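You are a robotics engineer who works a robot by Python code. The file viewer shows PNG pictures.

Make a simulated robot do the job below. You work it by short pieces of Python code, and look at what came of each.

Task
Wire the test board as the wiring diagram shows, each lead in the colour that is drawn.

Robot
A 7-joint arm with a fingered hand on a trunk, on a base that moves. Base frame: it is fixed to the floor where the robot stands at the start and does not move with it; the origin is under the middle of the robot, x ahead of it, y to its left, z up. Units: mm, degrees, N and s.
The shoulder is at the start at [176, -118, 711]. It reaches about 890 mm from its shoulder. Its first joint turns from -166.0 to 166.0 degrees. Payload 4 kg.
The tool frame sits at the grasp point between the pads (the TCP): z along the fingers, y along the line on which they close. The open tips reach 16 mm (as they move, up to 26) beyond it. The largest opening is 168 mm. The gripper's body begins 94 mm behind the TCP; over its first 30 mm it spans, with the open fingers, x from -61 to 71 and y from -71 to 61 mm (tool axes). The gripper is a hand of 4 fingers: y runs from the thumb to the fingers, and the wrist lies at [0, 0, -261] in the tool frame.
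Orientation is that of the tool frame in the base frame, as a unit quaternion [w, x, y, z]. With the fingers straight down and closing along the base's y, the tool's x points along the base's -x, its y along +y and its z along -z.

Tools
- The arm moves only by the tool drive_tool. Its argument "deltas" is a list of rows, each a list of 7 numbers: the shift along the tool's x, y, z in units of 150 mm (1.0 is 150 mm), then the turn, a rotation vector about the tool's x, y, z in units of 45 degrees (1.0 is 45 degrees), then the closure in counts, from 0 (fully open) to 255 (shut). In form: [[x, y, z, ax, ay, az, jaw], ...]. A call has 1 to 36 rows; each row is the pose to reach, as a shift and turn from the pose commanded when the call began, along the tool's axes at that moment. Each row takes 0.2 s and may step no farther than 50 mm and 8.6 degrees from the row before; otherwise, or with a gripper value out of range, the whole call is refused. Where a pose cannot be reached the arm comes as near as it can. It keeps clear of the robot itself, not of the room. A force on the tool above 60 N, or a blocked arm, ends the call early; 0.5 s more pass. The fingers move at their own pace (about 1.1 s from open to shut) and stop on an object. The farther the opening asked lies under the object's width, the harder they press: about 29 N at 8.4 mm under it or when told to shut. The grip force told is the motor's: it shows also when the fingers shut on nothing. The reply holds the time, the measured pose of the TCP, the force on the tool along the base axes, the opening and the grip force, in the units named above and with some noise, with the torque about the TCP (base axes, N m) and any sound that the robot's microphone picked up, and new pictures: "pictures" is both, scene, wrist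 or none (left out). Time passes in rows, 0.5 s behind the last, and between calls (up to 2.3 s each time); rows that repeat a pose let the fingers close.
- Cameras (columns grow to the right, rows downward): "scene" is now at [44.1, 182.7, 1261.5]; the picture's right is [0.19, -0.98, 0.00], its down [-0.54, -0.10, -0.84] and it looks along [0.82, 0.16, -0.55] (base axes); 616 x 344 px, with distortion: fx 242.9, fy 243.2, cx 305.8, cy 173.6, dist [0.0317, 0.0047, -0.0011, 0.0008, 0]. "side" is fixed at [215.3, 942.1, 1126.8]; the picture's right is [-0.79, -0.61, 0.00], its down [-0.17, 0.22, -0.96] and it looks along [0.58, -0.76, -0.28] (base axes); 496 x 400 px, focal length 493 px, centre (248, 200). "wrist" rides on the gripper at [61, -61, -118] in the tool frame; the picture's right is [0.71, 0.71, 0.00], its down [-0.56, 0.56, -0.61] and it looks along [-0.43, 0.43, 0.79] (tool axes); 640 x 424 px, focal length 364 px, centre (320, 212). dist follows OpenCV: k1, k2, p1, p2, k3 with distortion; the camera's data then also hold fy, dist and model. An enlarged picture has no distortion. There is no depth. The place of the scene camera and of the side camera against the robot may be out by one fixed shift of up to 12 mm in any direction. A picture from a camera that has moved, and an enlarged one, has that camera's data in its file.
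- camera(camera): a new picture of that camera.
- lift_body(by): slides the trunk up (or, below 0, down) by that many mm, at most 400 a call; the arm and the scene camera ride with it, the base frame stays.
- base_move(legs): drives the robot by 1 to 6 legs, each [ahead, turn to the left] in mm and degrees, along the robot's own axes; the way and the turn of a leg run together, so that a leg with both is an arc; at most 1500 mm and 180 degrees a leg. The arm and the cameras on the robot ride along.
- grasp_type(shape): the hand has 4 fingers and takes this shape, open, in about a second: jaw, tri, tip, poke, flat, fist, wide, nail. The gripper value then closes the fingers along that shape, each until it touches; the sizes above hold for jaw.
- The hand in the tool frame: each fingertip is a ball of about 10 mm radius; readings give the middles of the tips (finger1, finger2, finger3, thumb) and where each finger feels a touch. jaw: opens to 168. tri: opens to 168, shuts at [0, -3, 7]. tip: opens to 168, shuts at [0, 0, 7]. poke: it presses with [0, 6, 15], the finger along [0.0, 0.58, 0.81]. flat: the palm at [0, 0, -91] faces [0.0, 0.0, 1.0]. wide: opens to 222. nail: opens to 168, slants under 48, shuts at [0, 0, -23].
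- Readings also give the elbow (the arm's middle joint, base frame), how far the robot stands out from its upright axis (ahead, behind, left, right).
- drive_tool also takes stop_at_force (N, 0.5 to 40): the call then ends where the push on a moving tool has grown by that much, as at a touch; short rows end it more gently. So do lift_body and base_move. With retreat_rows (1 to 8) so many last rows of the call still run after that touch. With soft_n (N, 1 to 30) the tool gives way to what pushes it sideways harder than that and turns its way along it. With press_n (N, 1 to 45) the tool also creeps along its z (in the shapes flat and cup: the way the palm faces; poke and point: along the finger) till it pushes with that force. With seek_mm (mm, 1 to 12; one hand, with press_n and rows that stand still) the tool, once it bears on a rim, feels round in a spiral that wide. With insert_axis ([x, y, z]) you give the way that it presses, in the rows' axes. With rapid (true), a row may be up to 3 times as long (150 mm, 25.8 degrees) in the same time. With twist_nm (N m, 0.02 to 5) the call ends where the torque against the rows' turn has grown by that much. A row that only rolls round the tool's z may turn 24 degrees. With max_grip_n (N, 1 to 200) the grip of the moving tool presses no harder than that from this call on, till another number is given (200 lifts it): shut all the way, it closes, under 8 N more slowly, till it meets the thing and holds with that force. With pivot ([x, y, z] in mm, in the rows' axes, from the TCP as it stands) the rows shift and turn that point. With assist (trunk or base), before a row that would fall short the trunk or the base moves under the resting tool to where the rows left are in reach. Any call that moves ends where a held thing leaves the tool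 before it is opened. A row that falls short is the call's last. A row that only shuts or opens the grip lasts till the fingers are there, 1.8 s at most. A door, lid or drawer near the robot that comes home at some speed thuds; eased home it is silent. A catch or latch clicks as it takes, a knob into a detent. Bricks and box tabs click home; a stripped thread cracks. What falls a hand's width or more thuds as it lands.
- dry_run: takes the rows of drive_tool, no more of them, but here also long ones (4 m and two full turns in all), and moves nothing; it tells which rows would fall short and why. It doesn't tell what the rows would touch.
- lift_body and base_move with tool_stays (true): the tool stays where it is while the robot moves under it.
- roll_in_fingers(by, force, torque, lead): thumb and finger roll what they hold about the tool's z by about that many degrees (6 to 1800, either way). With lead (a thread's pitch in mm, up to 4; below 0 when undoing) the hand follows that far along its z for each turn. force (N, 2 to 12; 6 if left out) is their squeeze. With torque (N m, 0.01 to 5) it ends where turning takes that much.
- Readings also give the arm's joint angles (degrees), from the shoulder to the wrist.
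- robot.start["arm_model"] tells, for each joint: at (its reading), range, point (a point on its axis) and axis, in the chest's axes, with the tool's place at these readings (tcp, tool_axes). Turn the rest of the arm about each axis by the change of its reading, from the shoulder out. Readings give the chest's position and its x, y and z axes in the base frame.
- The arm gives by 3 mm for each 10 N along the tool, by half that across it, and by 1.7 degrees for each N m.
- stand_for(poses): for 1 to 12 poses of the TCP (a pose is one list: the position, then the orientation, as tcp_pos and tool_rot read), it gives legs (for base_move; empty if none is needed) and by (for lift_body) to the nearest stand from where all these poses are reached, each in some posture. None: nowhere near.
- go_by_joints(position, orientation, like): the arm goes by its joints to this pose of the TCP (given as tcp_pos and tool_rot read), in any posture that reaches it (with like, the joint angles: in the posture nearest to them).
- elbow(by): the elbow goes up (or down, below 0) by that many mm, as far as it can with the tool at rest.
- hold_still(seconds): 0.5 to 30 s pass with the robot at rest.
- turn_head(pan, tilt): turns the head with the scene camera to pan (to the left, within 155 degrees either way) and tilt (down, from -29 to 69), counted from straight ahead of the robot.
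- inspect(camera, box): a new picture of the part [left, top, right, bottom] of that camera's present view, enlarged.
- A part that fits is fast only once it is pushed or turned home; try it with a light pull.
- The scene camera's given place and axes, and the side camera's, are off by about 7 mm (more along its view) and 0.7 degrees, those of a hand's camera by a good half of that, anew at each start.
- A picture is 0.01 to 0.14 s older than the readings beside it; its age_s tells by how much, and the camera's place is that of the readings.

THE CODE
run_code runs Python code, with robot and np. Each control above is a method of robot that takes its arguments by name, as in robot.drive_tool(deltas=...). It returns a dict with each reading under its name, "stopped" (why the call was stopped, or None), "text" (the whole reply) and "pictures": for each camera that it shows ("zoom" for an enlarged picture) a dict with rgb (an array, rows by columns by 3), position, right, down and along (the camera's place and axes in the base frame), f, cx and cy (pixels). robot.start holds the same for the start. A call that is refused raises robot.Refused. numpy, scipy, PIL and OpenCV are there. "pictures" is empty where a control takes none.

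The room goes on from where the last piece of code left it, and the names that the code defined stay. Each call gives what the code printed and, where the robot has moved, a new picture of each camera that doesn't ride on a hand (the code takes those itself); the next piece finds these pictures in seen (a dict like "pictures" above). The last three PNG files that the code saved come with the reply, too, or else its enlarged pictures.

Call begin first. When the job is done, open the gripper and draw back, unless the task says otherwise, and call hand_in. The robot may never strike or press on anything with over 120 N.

Request:
begin()

```text
The code runs in /workdir/runs/start0.
time_s: 0.0
tcp_pos: [315.1, -29.0, 923.7]
tool_rot: [0.0, -0.001, 1.0, 0.0]
force: [0.0, 0.7, 0.1]
wrist_torque: [-0.03, 0.01, -0.06]
finger_gap: 167.9
grip_force: 0.1
shape: jaw
fingertips: [[93.9, -0.3, 7.0], [-0.1, 92.9, 6.7], [-93.0, -0.2, 7.0], [0.6, -93.0, 6.2]]
joint angles: [45.5, -77.9, -26.9, 94.3, 0.0, 112.6, -57.6]
elbow: [102.4, -163.9, 1041.8]
trunk travel left (down, up): [-275.0, 315.0]
robot x, y, heading: [-1.2, -1.0, -0.2]
stands out: [420.0, 255.0, 267.0, 267.0]
chest position: [-0.5, 0.9, 790.7]
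chest axes: [[1.0, 0.0, 0.0], [0.0, 1.0, 0.0], [0.0, 0.0, 1.0]]
head pan, tilt: [10.7, 33.1]
at 0 s; pictures: scene, side
```

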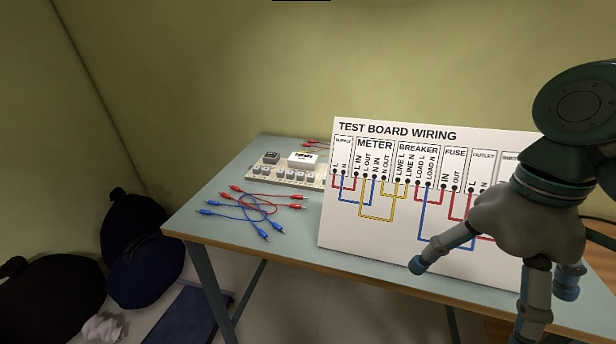

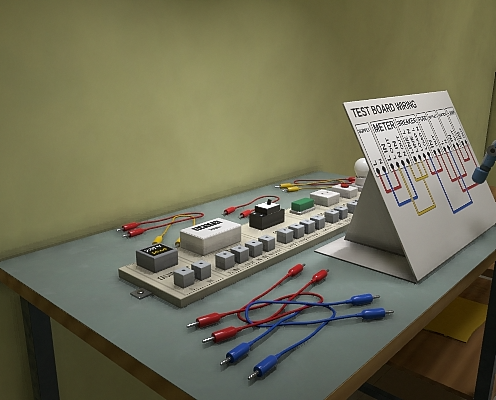

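```python
print(robot.start.keys())
print(robot.start['arm_model'])
for k,v in robot.start['pictures'].items():
    print(k,{a:b for a,b in v.items() if a!='rgb'})
r=robot.inspect(camera='scene',box=[310,110,560,280])
print(r['text'])
r=robot.inspect(camera='side',box=[330,80,496,290])
r=robot.inspect(camera='side',box=[100,160,400,400])
```

```text
dict_keys(['stopped', 'text', 'time_s', 'tcp_pos', 'tool_rot', 'force', 'wrist_torque', 'finger_gap', 'grip_force', 'shape', 'fingertips', 'joint angles', 'elbow', 'trunk travel left (down, up)', 'robot x, y, heading', 'stands out', 'chest position', 'chest axes', 'head pan, tilt', 'pictures', 'arm_model'])
{'at': [45.55, -77.94, -26.86, 94.29, 0.0, 112.57, -57.61], 'range': [[-164.0, 164.0], [-135.0, 135.0], [-84.0, 118.0], [2.0, 147.0], [-84.0, 84.0], [-115.0, 115.0], [-172.0, 172.0]], 'point': [[60.0, 0.0, -159.7], [176.3, -118.5, -79.7], [176.3, -118.5, 0.1], [103.3, -164.8, 250.3], [256.6, -67.5, 364.7], [315.0, -30.5, 393.4], [315.0, -30.5, 323.4]], 'axis': [[0.0, 0.0, -1.0], [0.0, 0.0, -1.0], [-0.5358, 0.8444, 0.0], [-0.5358, 0.8444, 0.0], [0.3241, 0.2056, -0.9234], [-0.5358, 0.8444, 0.0], [0.0, 0.0, -1.0]], 'slides': [False, False, False, False, False, False, False], 'tcp': [314.9, -30.5, 132.6], 'tool_axes': [[-1.0, 0.0, 0.0], [0.0, 1.0, 0.0], [0.0, 0.0, -1.0]]}
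scene {'position': array([  44.1,  182.7, 1261.5]), 'right': array([ 0.1864, -0.9825,  0.    ]), 'down': array([-0.5359, -0.1017, -0.8381]), 'along': array([ 0.8235,  0.1562, -0.5455]), 'f': 242.9, 'cx': 305.8, 'cy': 173.6, 'fy': 243.2, 'dist': array([ 0.0317,  0.0047, -0.0011,  0.0008,  0.    ]), 'model': 'radial', 'age_s': 0.029}
wrist {'position': array([ 253.9,  -92.1, 1042.3]), 'right': array([-7.073e-01,  7.069e-01,  2.000e-04]), 'down': array([0.5576, 0.5578, 0.6147]), 'along': array([ 0.4344,  0.4349, -0.7887]), 'f': 364.2, 'cx': 320.0, 'cy': 212.0, 'age_s': 0.035}
side {'position': array([ 215.3,  942.1, 1126.8]), 'right': array([-0.7947, -0.607 ,  0.    ]), 'down': array([-0.1717,  0.2248, -0.9592]), 'along': array([ 0.5822, -0.7622, -0.2828]), 'f': 493.3, 'cx': 248.0, 'cy': 200.0, 'age_s': 0.025}
2.05 times; it has an f, cx and cy of its own
at 0 s; pictures: 002_zoom.png, 003_zoom.png, 004_zoom.png
```

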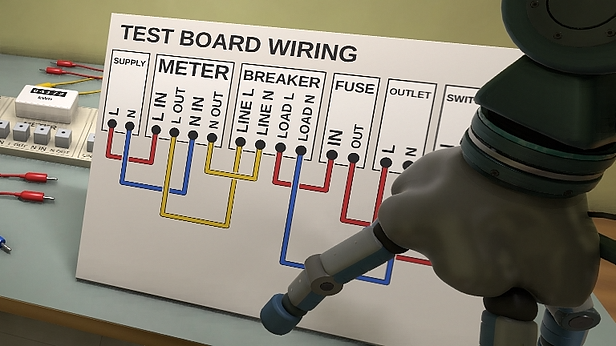

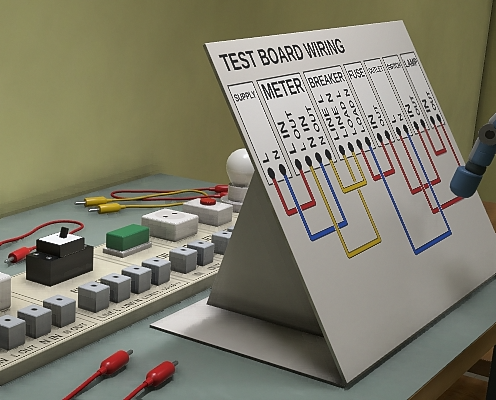

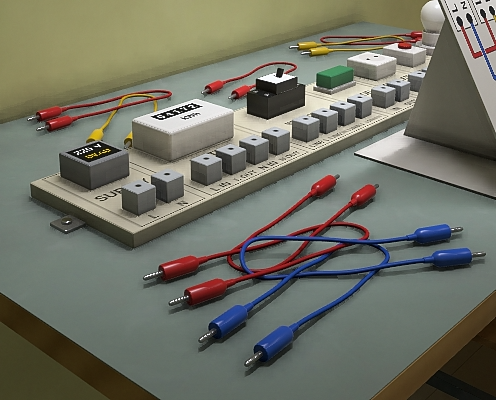

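```python
import cv2, json
from PIL import Image
from scipy.spatial.transform import Rotation as R
np.set_printoptions(precision=1,suppress=True,linewidth=160)
def ray(p,u,v):
    x=(u-p['cx'])/p['f']; y=(v-p['cy'])/p.get('fy',p['f'])
    if 'dist' in p and p['dist'] is not None:
        K=np.array([[p['f'],0,p['cx']],[0,p.get('fy',p['f']),p['cy']],[0,0,1.]])
        x,y=cv2.undistortPoints(np.array([[[u,v]]],float),K,np.array(p['dist'],float))[0,0]
    d=x*np.array(p['right'])+y*np.array(p['down'])+np.array(p['along'])
    return np.array(p['position'],float),d/np.linalg.norm(d)
def tri(*obs):
    A=np.zeros((3,3));b=np.zeros(3);rs=[]
    for p,u,v in obs:
        o,d=ray(p,u,v);M=np.eye(3)-np.outer(d,d);A+=M;b+=M@o;rs.append((o,M))
    X=np.linalg.solve(A,b)
    return X,[round(float(np.linalg.norm(M@(X-o))),1) for o,M in rs]
def onz(p,u,v,z):
    o,d=ray(p,u,v);return o+d*(z-o[2])/d[2]
def proj(p,X):
    d=np.array(X,float)-p['position'];x=d@p['right']/(d@p['along']);y=d@p['down']/(d@p['along'])
    if 'dist' in p:
        k1,k2,p1,p2,k3=p['dist'];r2=x*x+y*y;f=1+k1*r2+k2*r2*r2+k3*r2**3
        x,y=x*f+2*p1*x*y+p2*(r2+2*x*x),y*f+p1*(r2+2*y*y)+2*p2*x*y
    return np.array([p['cx']+p['f']*x,p['cy']+p.get('fy',p['f'])*y])
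S0=robot.start['pictures']['scene'];D0=robot.start['pictures']['side']
print('card TL',tri((S0,334,117),(D0,343,102)))
print('card BL',tri((S0,317,246),(D0,417,282)))
print('table near-left',tri((S0,161,227),(D0,270,440)))
print('table far-left',tri((S0,260,134),(D0,0,262)))
print('board near-left',tri((S0,245,176),(D0,181,300)))
print('blue plug',tri((S0,204,212),(D0,238,353)))
Image.fromarray(robot.start['pictures']['wrist']['rgb']).save('w.png')
```

```text
card TL (array([ 580.3,  218.9, 1060.5]), [6.4, 6.4])
card BL (array([433.9, 230.4, 793. ]), [5.3, 5.3])
table near-left (array([423.8, 639.1, 794.6]), [2.7, 2.7])
table far-left (array([1022.6,  583.3,  795.7]), [7.5, 7.5])
board near-left (array([667.3, 508.5, 805.9]), [6.7, 6.7])
blue plug (array([510.8, 564.6, 797.8]), [9.9, 9.9])
at 0 s; pictures: w.png
```

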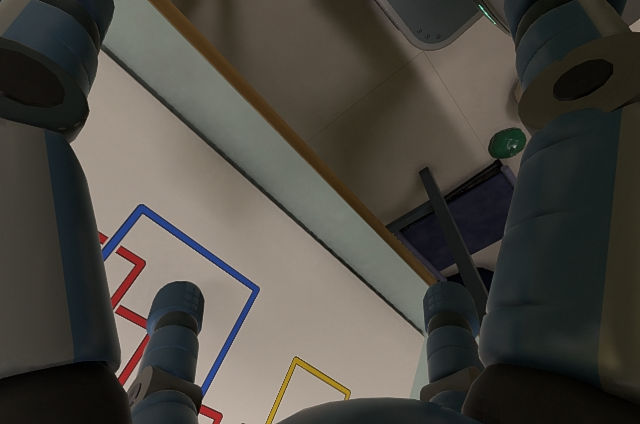

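```python
r=robot.lift_body(by=310)
print(r['text'])
r=robot.turn_head(pan=-5,tilt=45)
print(r['text'])
S1=r['pictures']['scene']
```

```text
time_s: 4.3
tcp_pos: [314.8, -30.7, 1233.0]
tool_rot: [0.0, -0.001, 1.0, 0.0]
force: [1.0, -0.5, -0.6]
wrist_torque: [0.02, -0.04, 0.01]
finger_gap: 167.9
grip_force: 0.1
shape: jaw
fingertips: [[93.9, -0.3, 7.0], [-0.1, 92.9, 6.7], [-93.0, -0.2, 7.0], [0.6, -93.0, 6.2]]
joint angles: [45.3, -77.6, -26.8, 93.8, 0.0, 112.9, -57.7]
elbow: [100.0, -161.7, 1348.4]
trunk travel left (down, up): [-585.0, 5.0]
robot x, y, heading: [-1.2, -1.0, -0.2]
stands out: [420.0, 255.0, 267.0, 267.0]
chest position: [0.1, -0.3, 1098.3]
chest axes: [[1.0, 0.0, -0.0001], [0.0, 1.0, 0.0], [0.0001, 0.0, 1.0]]
head pan, tilt: [10.7, 33.1]
time_s: 5.5
tcp_pos: [314.6, -30.7, 1233.3]
tool_rot: [0.0, -0.001, 1.0, 0.0]
force: [-0.1, 0.0, 0.4]
wrist_torque: [0.0, 0.0, 0.01]
finger_gap: 167.9
grip_force: 0.0
shape: jaw
fingertips: [[93.9, -0.3, 7.0], [-0.1, 92.9, 6.7], [-93.0, -0.2, 7.0], [0.6, -93.0, 6.2]]
joint angles: [45.3, -77.5, -26.8, 93.7, 0.0, 113.0, -57.7]
elbow: [100.0, -161.7, 1348.4]
trunk travel left (down, up): [-585.0, 5.0]
robot x, y, heading: [-1.2, -1.0, -0.2]
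stands out: [420.0, 255.0, 267.0, 267.0]
chest position: [0.0, -0.3, 1098.3]
chest axes: [[1.0, 0.0, 0.0], [0.0, 1.0, 0.0], [0.0, 0.0, 1.0]]
head pan, tilt: [-5.1, 45.1]
at 6 s; pictures: scene, side
```

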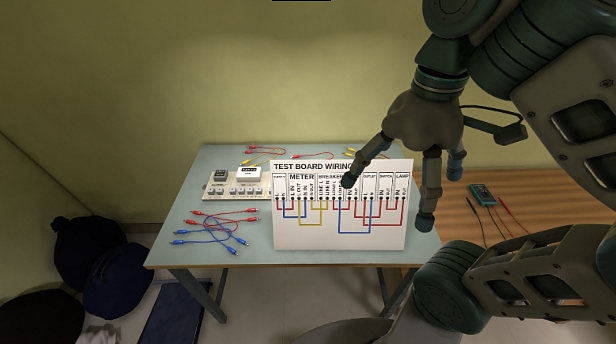

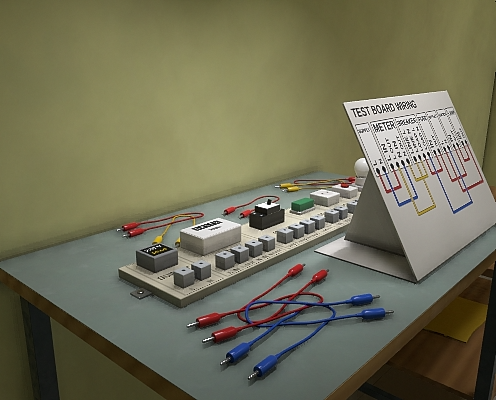

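```python
r=robot.inspect(camera='scene',box=[265,155,420,255])
r=robot.inspect(camera='scene',box=[335,165,420,240])
r=robot.inspect(camera='scene',box=[140,135,360,275])
```

```text
at 6 s; pictures: 008_zoom.png, 009_zoom.png, 010_zoom.png
```

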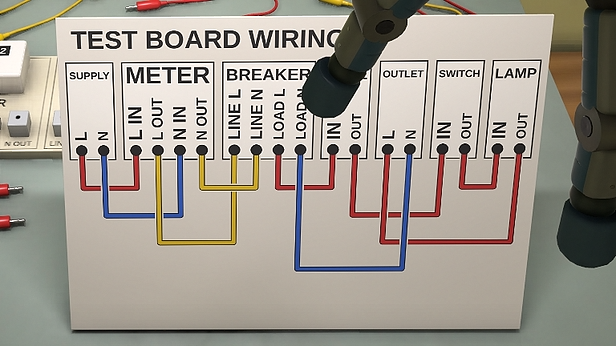

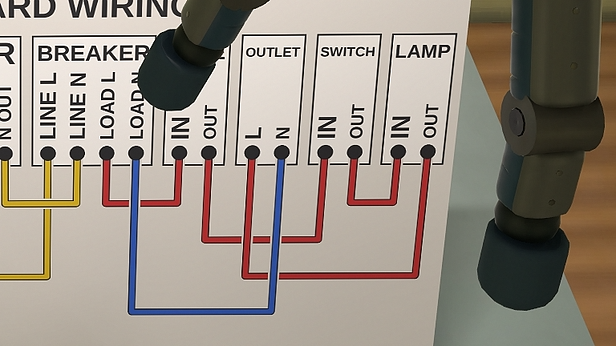

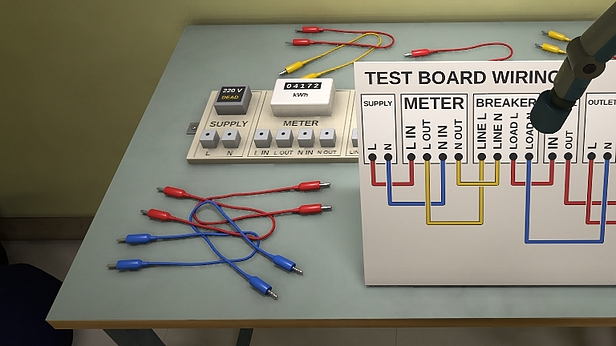

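```python
def show(r,keys=('time_s','tcp_pos','tool_rot','force','finger_gap','grip_force','fingertips','joint angles','stopped')):
    print({k:(np.round(r[k],3).tolist() if isinstance(r.get(k),(list,np.ndarray)) else r.get(k)) for k in keys})
ims=[]
for sh in ['tip','nail','tri']:
    r=robot.grasp_type(shape=sh)
    print(sh,r['finger_gap'],r['fingertips'])
    for j in [100,170,200,220,240,255]:
        r=robot.drive_tool(deltas=[[0,0,0,0,0,0,j]]*2,pictures='both' if j==220 else 'none')
        print(j,r['finger_gap'],r['grip_force'],r['fingertips'])
        if j==220:
            z=robot.inspect(camera='scene',box=[300,40,520,240])
            a=Image.fromarray(r['pictures']['wrist']['rgb']);b=Image.fromarray(z['pictures']['zoom']['rgb'])
            im=Image.new('RGB',(a.width+b.width,max(a.height,b.height)));im.paste(a,(0,0));im.paste(b,(a.width,0));im.save(f'{sh}.png')
    r=robot.drive_tool(deltas=[[0,0,0,0,0,0,0]]*2,pictures='none')
print(r['text'])
```

```text
tip 167.9 [[122.9, 0.1, -10.9], [-0.1, 92.9, 6.7], [-122.7, -0.5, -11.3], [0.6, -93.0, 6.2]]
100 101.5 0.1 [[123.8, 0.5, -11.7], [-0.7, 60.7, 7.2], [-124.8, 0.8, -13.1], [0.4, -60.2, 8.0]]
170 55.3 0.0 [[123.6, 0.5, -12.4], [-0.5, 36.8, 6.9], [-123.9, 0.1, -12.4], [0.1, -37.5, 7.9]]
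200 37.6 0.1 [[123.6, 0.5, -12.4], [0.0, 27.9, 6.2], [-123.3, 0.8, -13.1], [0.6, -26.8, 6.7]]
220 22.3 0.3 [[122.5, 0.3, -11.3], [-0.2, 20.4, 7.4], [-123.3, 0.8, -13.1], [0.6, -21.2, 6.1]]
240 9.7 0.1 [[124.5, 0.7, -13.0], [-0.7, 13.9, 5.5], [-125.6, 0.0, -12.9], [0.4, -13.2, 7.2]]
255 0.0 28.8 [[117.6, -0.4, -6.6], [0.3, 6.8, 5.3], [-116.7, 0.3, -6.9], [-0.4, -5.2, 4.7]]
nail 167.1 [[124.2, -0.1, -11.9], [-0.3, 92.4, 6.8], [-123.9, 0.6, -13.1], [0.0, -92.8, 6.9]]
100 101.8 0.0 [[124.4, 0.3, -13.2], [0.2, 60.5, 6.9], [-123.8, 0.4, -11.9], [0.0, -60.5, 7.1]]
170 56.0 0.1 [[123.9, -0.1, -12.9], [-1.1, 36.4, -13.0], [-123.8, 0.4, -11.9], [-0.8, -37.2, -12.7]]
200 35.5 0.0 [[124.5, 0.0, -12.8], [0.6, 27.1, -22.1], [-124.7, -0.8, -12.9], [0.3, -28.0, -23.0]]
220 23.6 0.0 [[124.5, 0.0, -12.8], [0.0, 20.7, -24.2], [-123.8, -0.3, -12.4], [-0.5, -21.4, -24.6]]
240 10.0 0.1 [[124.5, 0.0, -12.8], [-0.2, 14.2, -24.1], [-124.8, -0.6, -12.3], [-0.2, -15.1, -23.2]]
255 0.0 29.0 [[116.5, -0.3, -7.0], [-0.1, 5.6, -24.8], [-115.8, 0.4, -7.9], [-0.4, -6.6, -24.8]]
tri 167.9 [[95.3, -0.1, 6.3], [0.1, 93.3, 7.3], [-95.1, 0.2, 6.4], [-0.6, -93.3, 6.5]]
100 101.6 0.1 [[61.2, -0.1, 6.8], [0.3, 60.0, 7.0], [-60.7, -0.1, 7.0], [0.1, -60.3, 7.8]]
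170 54.8 0.0 [[36.4, 0.3, 5.8], [0.6, 36.6, 6.0], [-36.1, 0.1, 5.7], [0.2, -37.2, 7.4]]
200 36.2 0.1 [[26.5, -0.4, 6.4], [0.2, 26.0, 6.3], [-28.1, 0.2, 6.4], [-0.5, -27.4, 7.2]]
220 21.6 0.0 [[17.2, 0.3, 5.2], [0.3, 17.6, 4.9], [-17.1, -0.1, 5.5], [0.1, -17.5, 5.6]]
240 10.7 0.0 [[12.6, -0.8, 6.3], [-0.2, 13.3, 6.0], [-12.4, 0.8, 6.6], [0.4, -14.6, 6.0]]
255 0.0 28.8 [[8.8, 0.2, 7.2], [0.1, 9.5, 6.9], [-9.8, 0.2, 8.1], [-0.6, -7.4, 7.7]]
time_s: 36.8
tcp_pos: [314.6, -30.7, 1233.5]
tool_rot: [0.0, -0.001, 1.0, 0.0]
force: [0.4, -0.4, 0.1]
mean force: [-0.18, 0.01, -0.14]
wrist_torque: [0.01, 0.02, 0.0]
finger_gap: 167.1
grip_force: 0.2
shape: tri
fingertips: [[93.1, 0.0, 6.5], [-0.2, 91.9, 7.0], [-92.0, 0.6, 7.1], [0.0, -93.0, 6.8]]
joint angles: [45.3, -77.5, -26.8, 93.7, 0.0, 113.1, -57.7]
elbow: [100.0, -161.7, 1348.4]
joints allow a turn about the tool's z of: [230.0, -110.0]
trunk travel left (down, up): [-585.0, 5.0]
robot x, y, heading: [-1.2, -1.0, -0.2]
stands out: [419.0, 255.0, 267.0, 267.0]
chest position: [0.0, -0.3, 1098.3]
chest axes: [[1.0, 0.0, 0.0], [0.0, 1.0, 0.0], [0.0, 0.0, 1.0]]
head pan, tilt: [-5.1, 45.1]
at 37 s; pictures: scene, side, tip.png, nail.png, tri.png
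```

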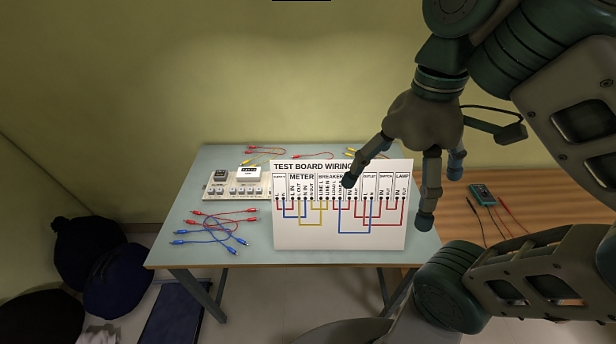

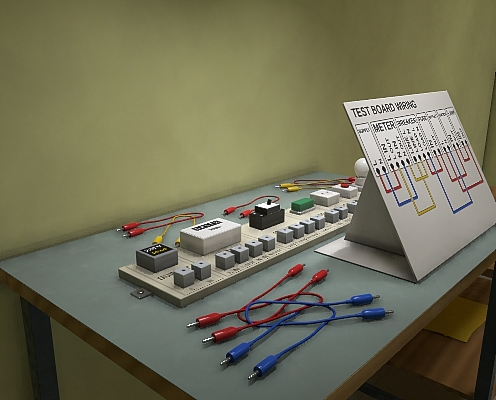

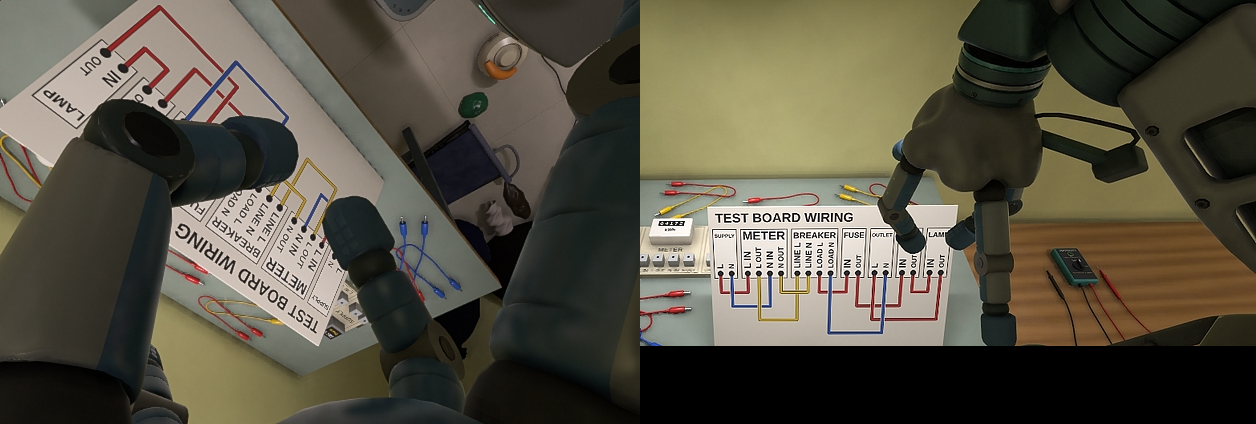

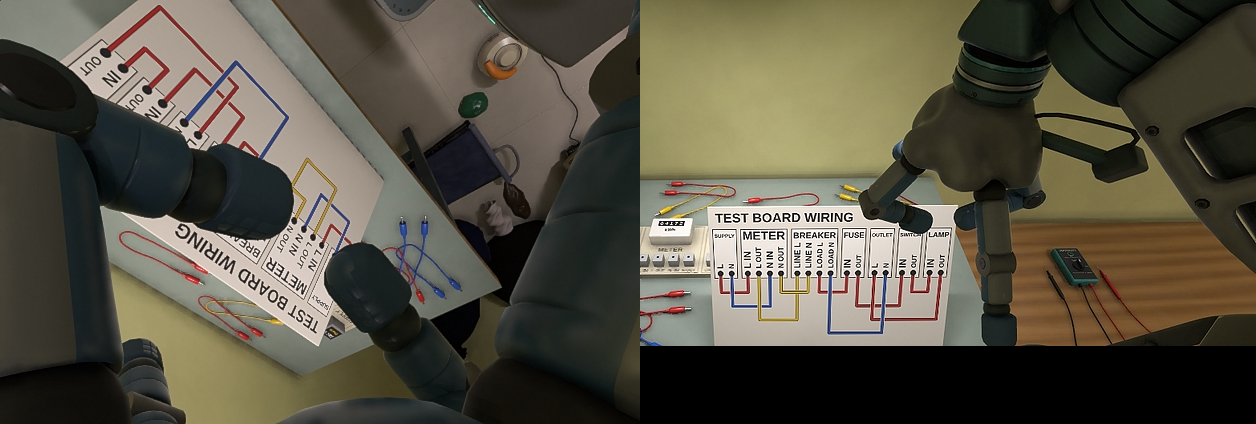

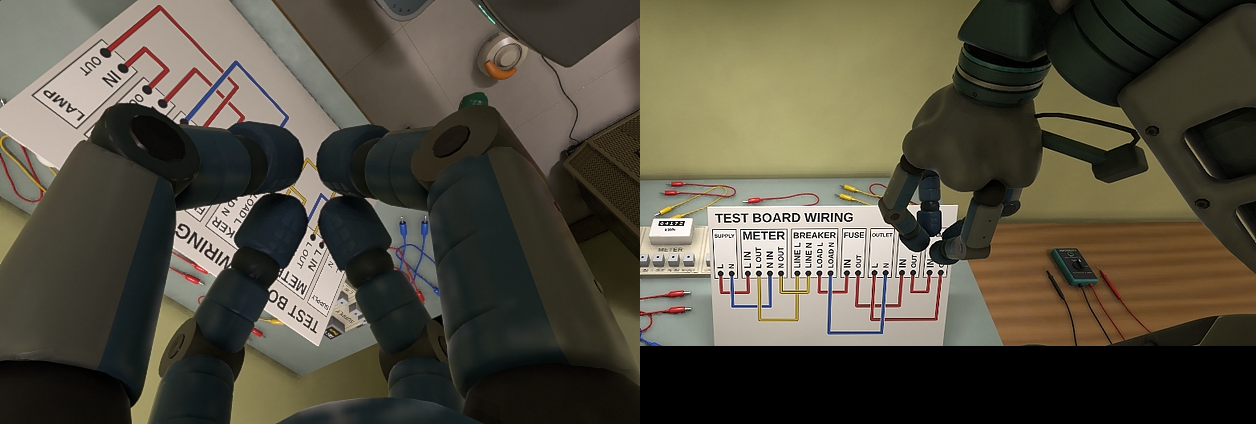

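```python
def q2R(q): return R.from_quat([q[1],q[2],q[3],q[0]]).as_matrix()
def R2q(M):
    q=R.from_matrix(M).as_quat();return [float(q[3]),float(q[0]),float(q[1]),float(q[2])]
AM=robot.start['arm_model']
def fk(r=None,q=None,chest=None):
    if r is not None:
        q=r['joint angles'];cp=np.array(r['chest position']);ca=np.array(r['chest axes']).T
    else: cp,ca=chest
    Rm=np.eye(3);t=np.zeros(3);pts=[]
    for i in range(7):
        p=np.array(AM['point'][i]);a=np.array(AM['axis'][i]);a=a/np.linalg.norm(a)
        pts.append(Rm@p+t)
        Ri=R.from_rotvec(a*np.radians(q[i]-AM['at'][i])).as_matrix()
        t=t+Rm@(p-Ri@p);Rm=Rm@Ri
    pts.append(Rm@np.array(AM['tcp'])+t)
    return np.array([ca@p+cp for p in pts]),ca@Rm@np.array(AM['tool_axes']).T
class St: pass
st=St();st.r=r;st.jaw=0
def upd(r):
    st.r=r;st.p=np.array(r['tcp_pos'],float);st.R=q2R(r['tool_rot']);return r
upd(r)
print(fk(r))
ims=[]
for pan,tilt in [(60,55),(-60,55),(0,69)]:
    r=robot.turn_head(pan=pan,tilt=tilt);Image.fromarray(r['pictures']['scene']['rgb']).save(f'h{pan}.png')
r=upd(robot.turn_head(pan=0,tilt=45))
```

```text
(array([[  60. ,   -0.3,  938.6],
       [ 176.8, -118.3, 1018.6],
       [ 176.8, -118.3, 1098.4],
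       [ 103.9, -164.2, 1348.7],
       [ 256.6,  -68. , 1464.8],
       [ 314.9,  -31.3, 1494.1],
       [ 314.9,  -31.3, 1424.1],
       [ 314.8,  -31.3, 1233.3]]), array([[-1.,  0.,  0.],
       [ 0.,  1.,  0.],
       [-0.,  0., -1.]]))
at 44 s; pictures: scene, side, h60.png, h-60.png, h0.png
```

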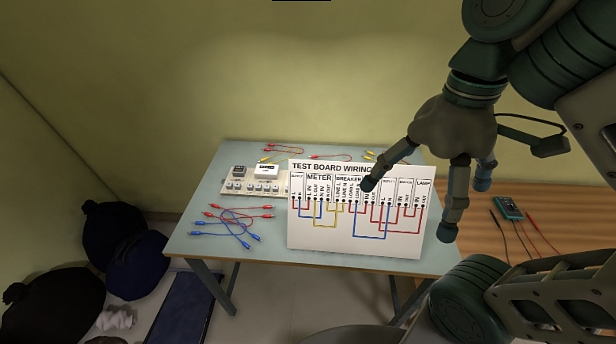

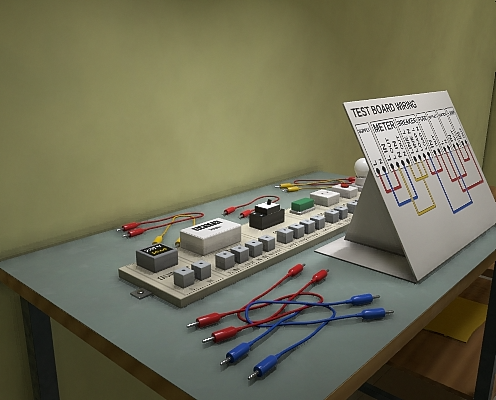

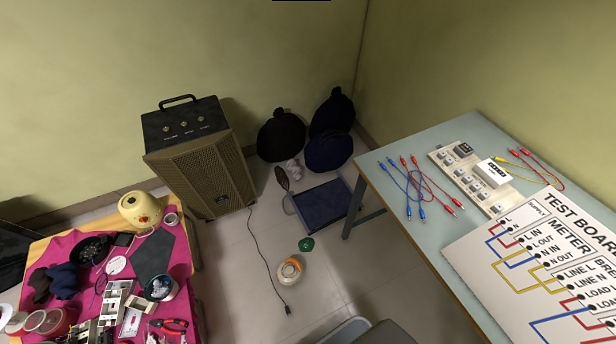

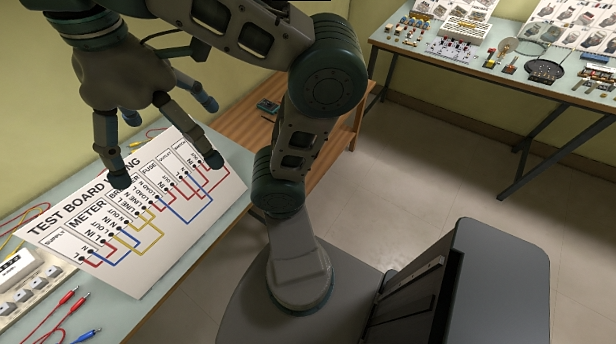

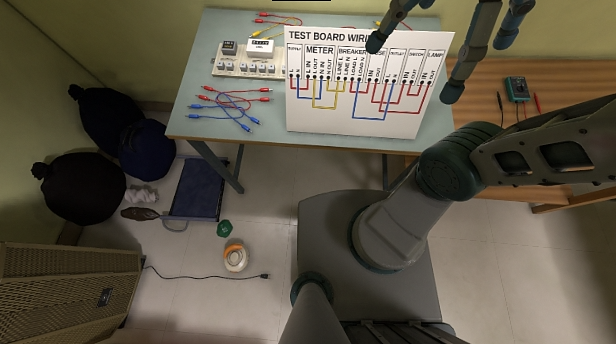

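```python
def Rz(a): return R.from_euler('z',a,degrees=True).as_matrix()
def Rax(ax,a): ax=np.array(ax,float);return R.from_rotvec(ax/np.linalg.norm(ax)*np.radians(a)).as_matrix()
RD=np.array([[-1.,0,0],[0,1,0],[0,0,-1]])
def rows_for(way,p0=None,R0=None,step=35,astep=7,jaw=None):
    # way: list of (p,R[,jaw])
    p0=st.p if p0 is None else p0;R0=st.R if R0 is None else R0
    rows=[];pa,Ra=p0,R0;j=st.jaw if jaw is None else jaw
    for w in way:
        pb=np.array(w[0],float);Rb=Ra if w[1] is None else w[1]
        if len(w)>2 and w[2] is not None: j=w[2]
        rv=R.from_matrix(Ra.T@Rb).as_rotvec()
        n=max(1,int(np.ceil(max(np.linalg.norm(pb-pa)/step,np.degrees(np.linalg.norm(rv))/astep))))
        for i in range(1,n+1):
            p=pa+(pb-pa)*i/n;M=Ra@R.from_rotvec(rv*i/n).as_matrix()
            rows.append([*map(float,R0.T@(p-p0)/150),*map(float,np.degrees(R.from_matrix(R0.T@M).as_rotvec())/45),int(j)])
        pa,Ra=pb,Rb
    return rows,j
def go(way,step=35,astep=7,pictures='none',hold=0,**kw):
    rows,j=rows_for(way,step=step,astep=astep)
    rows+= [rows[-1]]*hold
    assert len(rows)<=36,len(rows)
    r=robot.drive_tool(deltas=rows,pictures=pictures,**kw);st.jaw=j;upd(r)
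    if r['stopped']: print('STOPPED',r['stopped'])
    return r
def dry(way):
    rows,j=rows_for(way,step=120,astep=25)
    return robot.dry_run(deltas=rows)['text']
CAMDIR=np.array([-0.4344,0.4349,0.7887])
def lookdown(az,tilt=38):
    # tool z leans toward azimuth az; camera on that side
    M=Rz(az+135)@RD   # camera offset (1,-1,0) points to azimuth az
    return Rax([np.sin(np.radians(az)),-np.cos(np.radians(az)),0],tilt)@M
M=lookdown(0);print(np.round(M@CAMDIR,2).tolist(),M@np.array([61,-61,-118]))
r=upd(robot.grasp_type(shape='jaw'))
for az in (0,20,-20):
  print(az,dry([([700,300,1200],lookdown(az))]))
```

```text
[0.0, -0.0, -1.0] [ -4.7  -0.  146.1]
0 would fall short: row 6 (row 6: joint 4 at its end (1 is at the shoulder); short by 20.0 mm and 5.0 degrees; another posture of the arm reaches the last pose; with assist the robot looks for a place from which the rows are in reach)
fingertips at the last pose, as now bent (base frame): [[757.0, 234.0, 1235.0], [652.0, 233.0, 1154.0], [654.0, 365.0, 1154.0], [757.0, 365.0, 1235.0]]
20 every row is in reach
fingertips at the last pose, as now bent (base frame): [[776.0, 257.0, 1235.0], [678.0, 220.0, 1154.0], [634.0, 345.0, 1154.0], [731.0, 380.0, 1235.0]]
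-20 would fall short: row 5 (row 5: joint 6 at its end (1 is at the shoulder); short by 92.0 mm and 21.0 degrees; no clear posture reaches the last pose from here; it does with the base 100.0 mm ahead and 0.0 to the left; it does with the tool turned by [4.0, -13.0, 7.0] degrees about the base axes; with assist the robot looks for a place from which the rows are in reach)
fingertips at the last pose, as now bent (base frame): [[731.0, 218.0, 1235.0], [632.0, 254.0, 1154.0], [679.0, 377.0, 1154.0], [776.0, 342.0, 1235.0]]
at 45 s; pictures: scene, side
```

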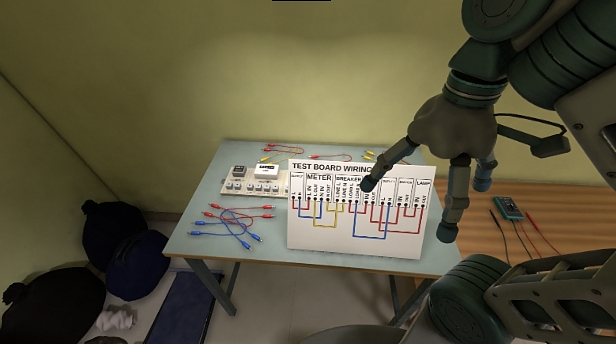

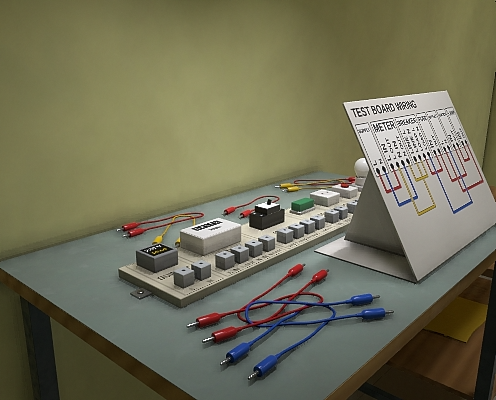

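```python
r=go([([700,300,1200],lookdown(20))],hold=1);show(r)
def wpic(name=None):
    p=robot.camera(camera='wrist')['pictures']['wrist']
    if name: Image.fromarray(p['rgb']).save(name)
    return p
W1=wpic('w.png');print({a:b for a,b in W1.items() if a!='rgb'})
```

```text
{'time_s': 50.0, 'tcp_pos': [701.4, 297.9, 1200.8], 'tool_rot': [-0.174, 0.923, -0.205, 0.275], 'force': [-1.0, -0.3, -0.5], 'finger_gap': 167.0, 'grip_force': 0.0, 'fingertips': [[92.5, -0.6, 6.5], [0.2, 93.6, 6.1], [-93.1, -0.5, 6.1], [-0.5, -92.7, 6.4]], 'joint angles': [-19.7, 1.5, 50.1, 2.0, -83.4, 89.0, -143.1], 'stopped': None}
{'position': array([ 696.3,  298. , 1348.5]), 'right': array([ 0.3, -0.9,  0. ]), 'down': array([-0.9, -0.3, -0. ]), 'along': array([ 0., -0., -1.]), 'f': 364.2, 'cx': 320.0, 'cy': 212.0, 'age_s': 0.03}
at 50 s; pictures: scene, side, w.png
```

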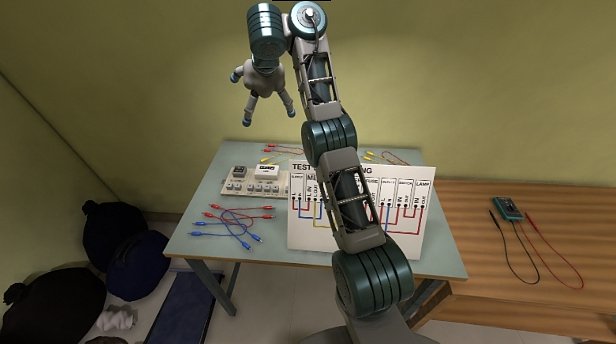

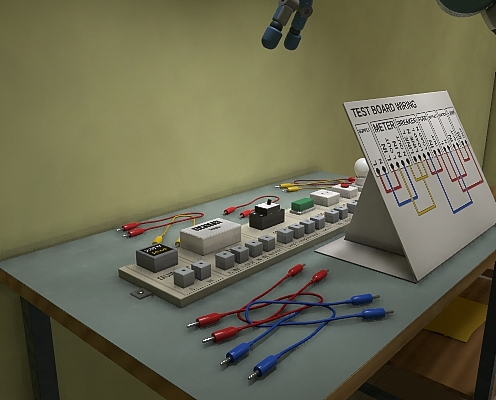

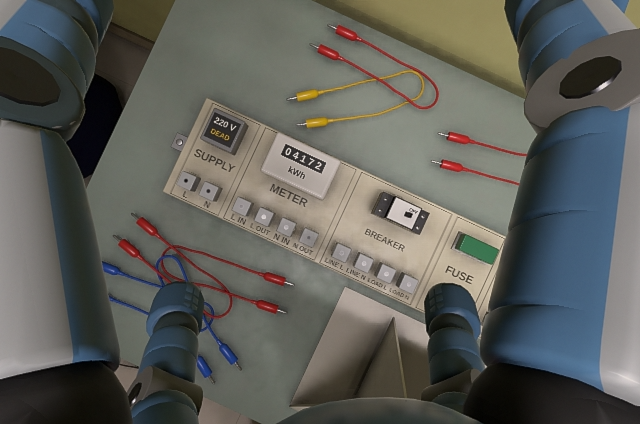

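```python
def zoom(box,cam='wrist',name=None):
    p=robot.inspect(camera=cam,box=[float(b) for b in box])['pictures']['zoom']
    if name: Image.fromarray(p['rgb']).save(name)
    return p
Z1=zoom([160,130,340,270],name='a.png');Z2=zoom([280,10,450,140],name='b.png');Z3=zoom([280,200,480,410],name='c.png')
for z in (Z1,Z2,Z3): print(z['rgb'].shape,z['f'],z['cx'],z['cy'],np.round(z['along'],3).tolist())
```

```text
(424, 640, 3) 1102.9 532.0 248.3 [0.004, -0.002, -1.0]
(424, 640, 3) 1187.7 173.2 658.8 [0.004, -0.002, -1.0]
(424, 640, 3) 735.3 198.9 24.2 [0.004, -0.002, -1.0]
at 50 s; pictures: a.png, b.png, c.png
```

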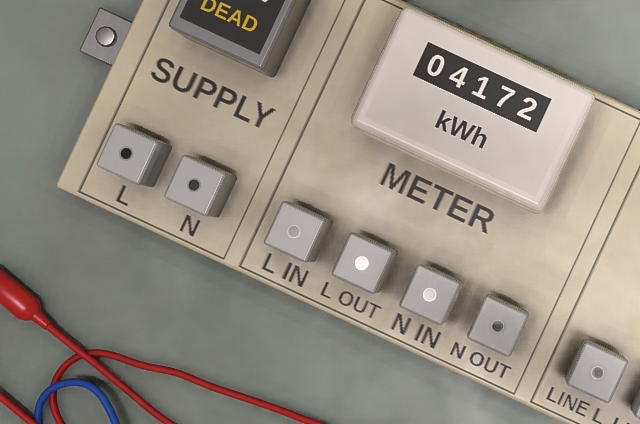

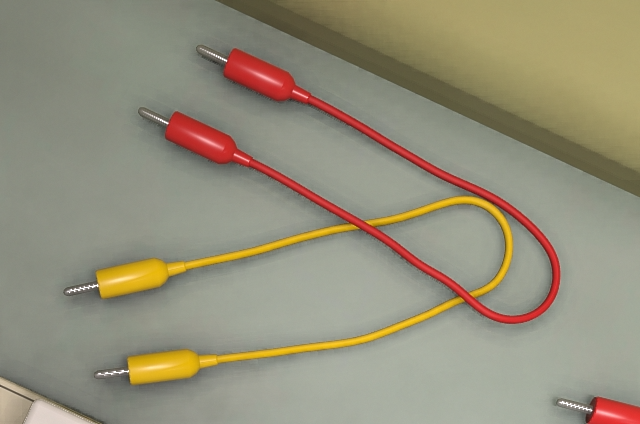

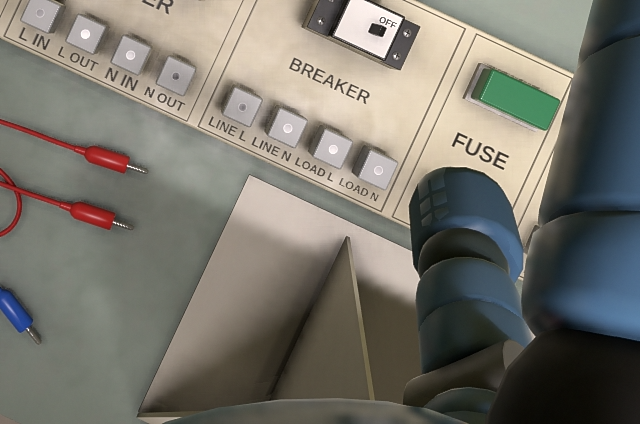

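```python
S2=robot.camera(camera='scene')['pictures']['scene']
for n,(u,v) in dict(tabNL=(164,251),tabNR=(468,277),tabFL=(222,139),cardBL=(287,248),cardBR=(420,260)).items(): print(n,onz(S2,u,v,790))
for n,(u,v) in dict(cardTL=(289,159),cardTR=(436,167)).items(): print(n,onz(S2,u,v,1058))
print('card foot back-left',onz(Z3,248,176,793),'fin',onz(Z3,347,237,793))
print('board corner',onz(Z1,57,186,808), 'sock L',onz(Z1,125,153,828),'LOAD N',onz(Z3,376,167,828))
print(tri((Z1,125,153),(D0,184,273)))
for p in ([740,50,1200],[720,-150,1200]):
    print(dry([(p,lookdown(0))]))
```

```text
tabNL [433.3 635.5 790. ]
tabNR [ 349.2 -334.   790. ]
tabFL [1049.8  594.2  790. ]
cardBL [441.5 226.7 790. ]
cardBR [ 401.3 -207.4  790. ]
cardTL [ 592.9  214.3 1058. ]
cardTR [ 556.6 -217.7 1058. ]
card foot back-left [603.6 223.2 793. ] fin [585.9 137.2 793. ]
board corner [647.8 526.2 808. ] sock L [675.2 493.  828. ] LOAD N [646.4 144.9 828. ]
(array([674.6, 490.8, 831.8]), [1.0, 1.0])
every row is in reach
fingertips at the last pose, as now bent (base frame): [[795.0, -14.0, 1234.0], [691.0, -15.0, 1153.0], [692.0, 117.0, 1153.0], [795.0, 117.0, 1235.0]]
every row is in reach
fingertips at the last pose, as now bent (base frame): [[775.0, -214.0, 1234.0], [671.0, -215.0, 1153.0], [672.0, -83.0, 1153.0], [775.0, -83.0, 1234.0]]
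at 50 s; pictures: scene, side
```

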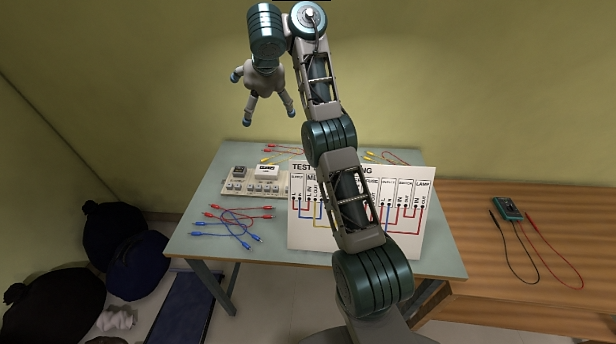

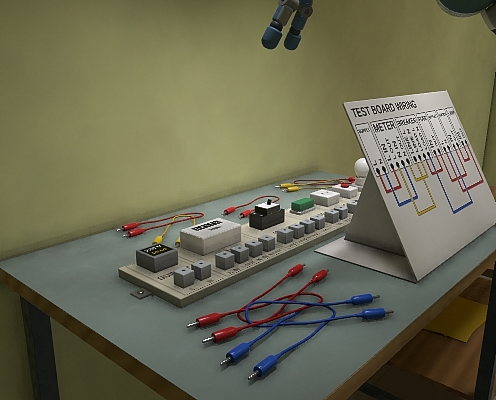

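```python
r=go([([740,50,1200],lookdown(5))],hold=1);show(r)
W2=wpic('a.png')
r=go([([720,-150,1200],lookdown(-5))],hold=1);show(r)
W3=wpic('b.png')
Z4=zoom([170,130,470,340],name='c.png')
```

```text
{'time_s': 52.2, 'tcp_pos': [739.6, 51.2, 1199.4], 'tool_rot': [-0.139, 0.889, -0.325, 0.293], 'force': [0.0, 0.1, -0.1], 'finger_gap': 167.0, 'grip_force': 0.1, 'fingertips': [[92.5, -0.6, 6.5], [0.2, 93.6, 6.1], [-93.1, -0.5, 6.1], [-0.5, -92.7, 6.4]], 'joint angles': [23.2, -27.4, 50.0, 2.3, -84.7, 89.3, -140.8], 'stopped': None}
{'time_s': 54.0, 'tcp_pos': [720.8, -150.9, 1201.4], 'tool_rot': [-0.111, 0.857, -0.4, 0.306], 'force': [0.7, 0.8, 0.2], 'finger_gap': 167.0, 'grip_force': 0.0, 'fingertips': [[92.5, -0.6, 6.5], [0.2, 93.6, 6.1], [-93.1, -0.5, 6.1], [-0.5, -92.7, 6.4]], 'joint angles': [47.5, -34.6, 49.8, 3.4, -80.3, 85.1, -151.0], 'stopped': None}
at 54 s; pictures: scene, side, a.png, b.png, c.png
```

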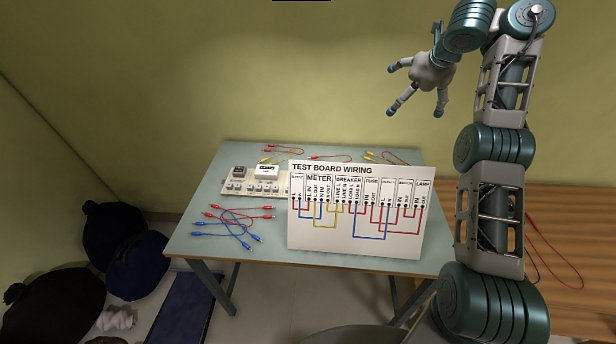

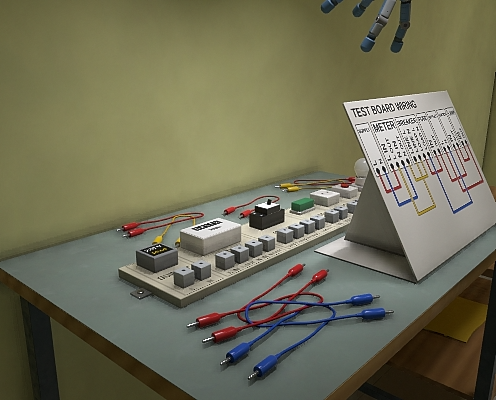

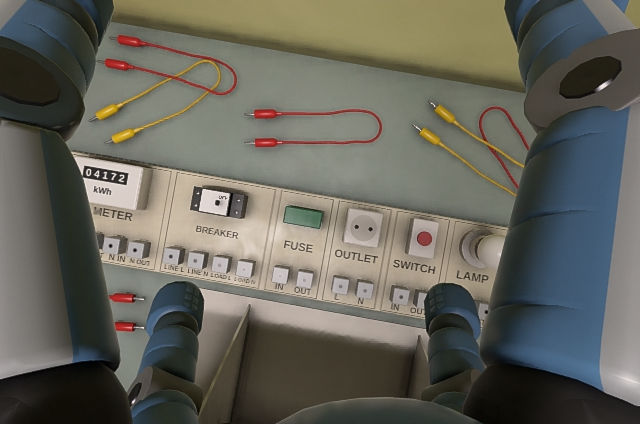

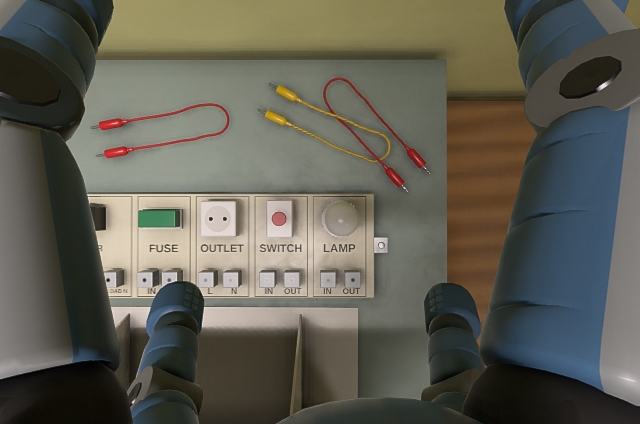

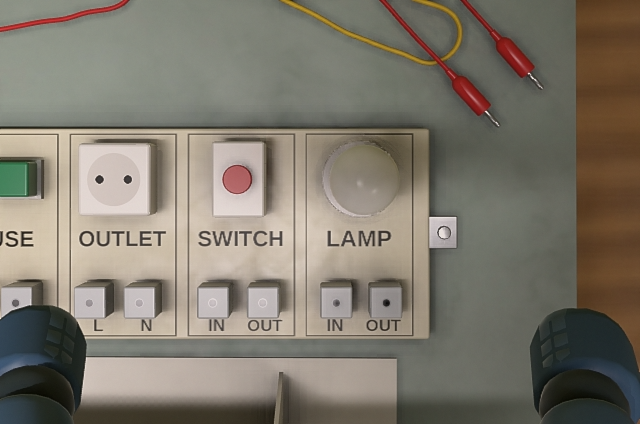

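```python
r=upd(robot.turn_head(pan=10,tilt=69));S3=r['pictures']['scene']
im=Image.fromarray(S3['rgb']).resize((1232,688),Image.LANCZOS);im.save('a.png')
print(r['text'])
Z=zoom([130,110,500,344],'scene','b.png')
```

```text
time_s: 55.2
tcp_pos: [720.7, -150.9, 1201.4]
tool_rot: [-0.111, 0.857, -0.4, 0.306]
force: [0.4, 0.9, -0.2]
wrist_torque: [-0.01, 0.01, -0.02]
finger_gap: 167.0
grip_force: 0.1
shape: jaw
fingertips: [[92.5, -0.6, 6.5], [0.2, 93.6, 6.1], [-93.1, -0.5, 6.1], [-0.5, -92.7, 6.4]]
joint angles: [47.5, -34.6, 49.8, 3.4, -80.3, 85.1, -150.9]
elbow: [388.4, -171.7, 1243.3]
trunk travel left (down, up): [-585.0, 5.0]
robot x, y, heading: [-1.2, -1.0, -0.2]
stands out: [798.0, 255.0, 267.0, 267.0]
chest position: [-0.5, 0.5, 1101.8]
chest axes: [[1.0, 0.0, 0.0], [0.0, 1.0, 0.0], [0.0, 0.0, 1.0]]
head pan, tilt: [10.1, 68.8]
at 55 s; pictures: scene, side, a.png, b.png
```

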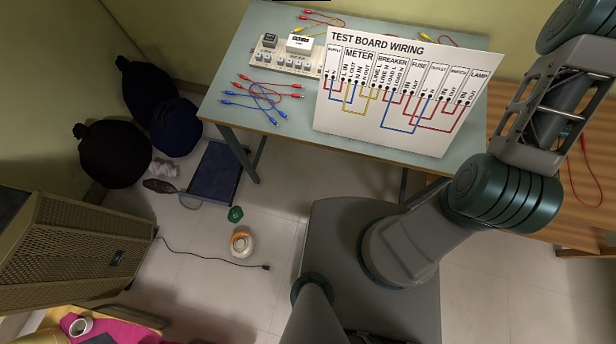

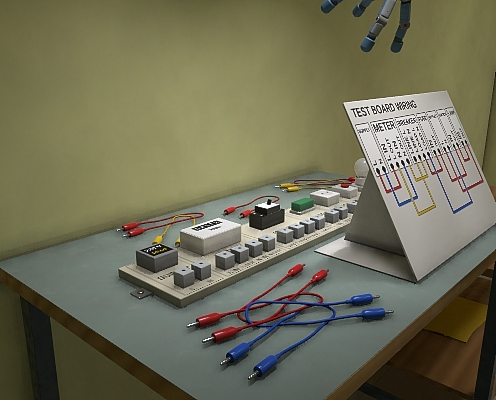

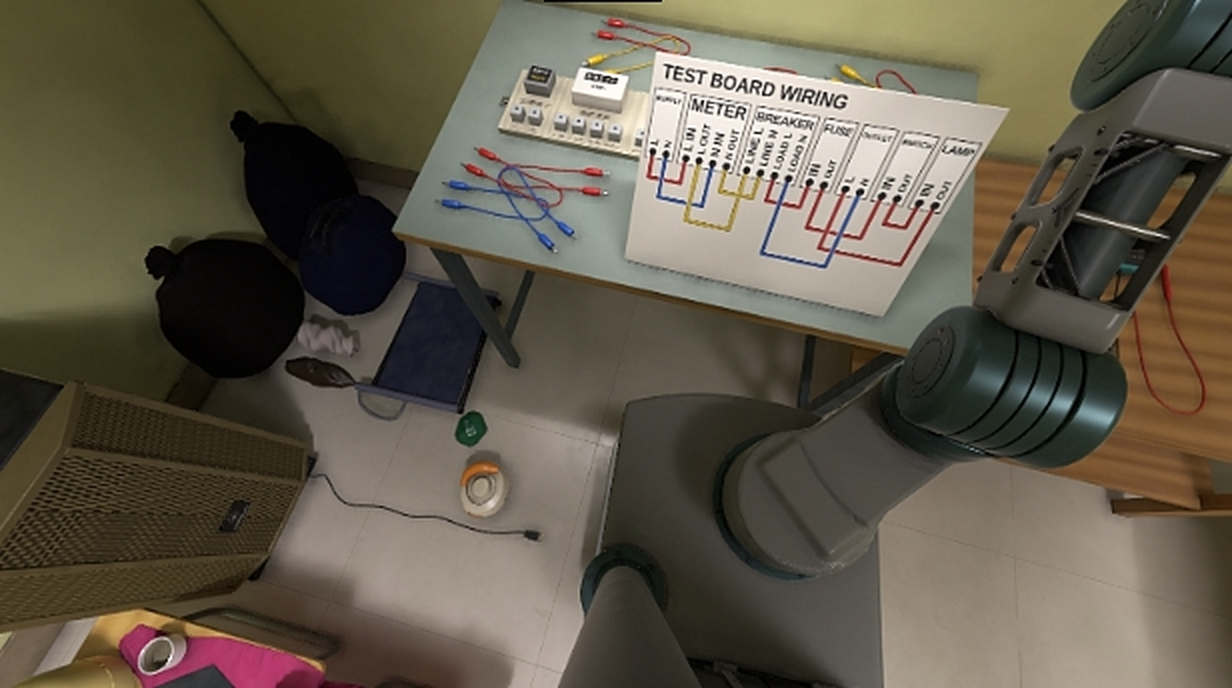

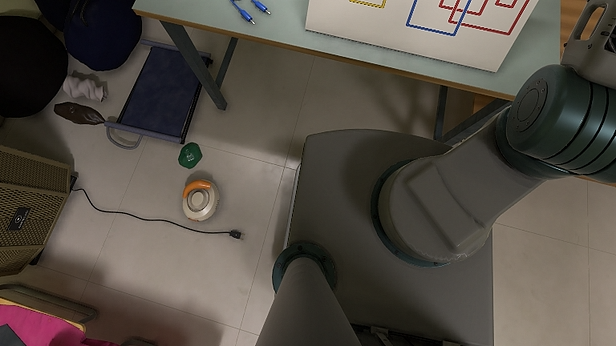

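```python
for n,(u,v) in dict(legL=(258,183),green=(243,214),roll=(254,245),plug=(270,268),bagcorner=(232,206)).items(): print(n,onz(S3,u,v,0))
for n,(u,v) in dict(platFL=(313,202),platF=(345,197),platF2=(400,204),platR=(440,330)).items(): print(n,onz(S3,u,v,930))
print('right leg bar',onz(S3,403,200,100),onz(S3,403,200,0),onz(S3,405,170,100))
for n,(u,v) in dict(tNL=(197,116),tN=(440,174)).items(): print(n,onz(S3,u,v,790))
# table frame from board corners
print(onz(Z1,57,186,808),onz(Z4,429,338,808),onz(Z4,429,129,808),onz(W1,207,98,808))
print('card TL',tri((S3,328,26),(D0,343,102)),'TR',tri((S3,504,54),(D0,447,91)))
```

```text
legL [461. 576.   0.]
green [244.8 618.    0. ]
roll [ 75.4 502.8   0. ]
plug [-32.5 379.    0. ]
bagcorner [282.2 700.4   0. ]
platFL [155.4 183.1 930. ]
platF [182.1 106.6 930. ]
platF2 [188.2 -28.3 930. ]
platR [ -62.  -114.9  930. ]
right leg bar [ 478.7 -330.6  100. ] [ 512.3 -366.2    0. ] [ 675.8 -336.3  100. ]
tNL [426. 637. 790.]
tN [ 353.1 -196.2  790. ]
[647.8 526.2 808. ] [ 583.6 -217.8  808. ] [ 736.3 -230.7  808. ] [800.4 512.6 808. ]
card TL (array([ 582.3,  218.7, 1059.1]), [6.0, 6.0]) TR (array([ 548.6, -206.1, 1057.4]), [10.8, 10.8])
at 55 s; pictures: none, as the robot has not moved
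```

```python
r=go([([560,0,1230],lookdown(0,20))],hold=1);show(r)
r=upd(robot.base_move(legs=[[0,39.5],[220,0],[0,-44.3]]));print(r['text'])
r=upd(robot.turn_head(pan=0,tilt=58))
```

```text
{'time_s': 57.2, 'tcp_pos': [559.5, -1.6, 1227.4], 'tool_rot': [-0.065, 0.909, -0.378, 0.162], 'force': [-0.6, 0.3, -0.3], 'finger_gap': 167.0, 'grip_force': 0.0, 'fingertips': [[92.5, -0.6, 6.5], [0.2, 93.6, 6.1], [-93.1, -0.5, 6.1], [-0.5, -92.7, 6.4]], 'joint angles': [49.3, -60.7, 14.9, 53.0, -59.9, 94.8, -154.4], 'stopped': None}
time_s: 62.9
tcp_pos: [726.5, 89.0, 1227.5]
tool_rot: [-0.057, 0.891, -0.419, 0.165]
force: [0.6, 0.1, 0.7]
wrist_torque: [0.02, 0.0, 0.02]
finger_gap: 167.0
grip_force: 0.0
shape: jaw
fingertips: [[92.5, -0.6, 6.5], [0.2, 93.6, 6.1], [-93.1, -0.5, 6.1], [-0.5, -92.7, 6.4]]
joint angles: [49.5, -60.8, 14.9, 52.9, -60.6, 94.8, -153.8]
elbow: [426.2, 11.0, 1342.1]
trunk travel left (down, up): [-585.0, 5.0]
robot x, y, heading: [173.5, 142.2, -5.4]
stands out: [638.0, 256.0, 267.0, 267.0]
chest position: [170.2, 141.2, 1101.9]
chest axes: [[0.9957, -0.0922, 0.0], [0.0922, 0.9957, -0.0001], [0.0, 0.0001, 1.0]]
head pan, tilt: [10.1, 68.8]
at 64 s; pictures: scene, side
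```

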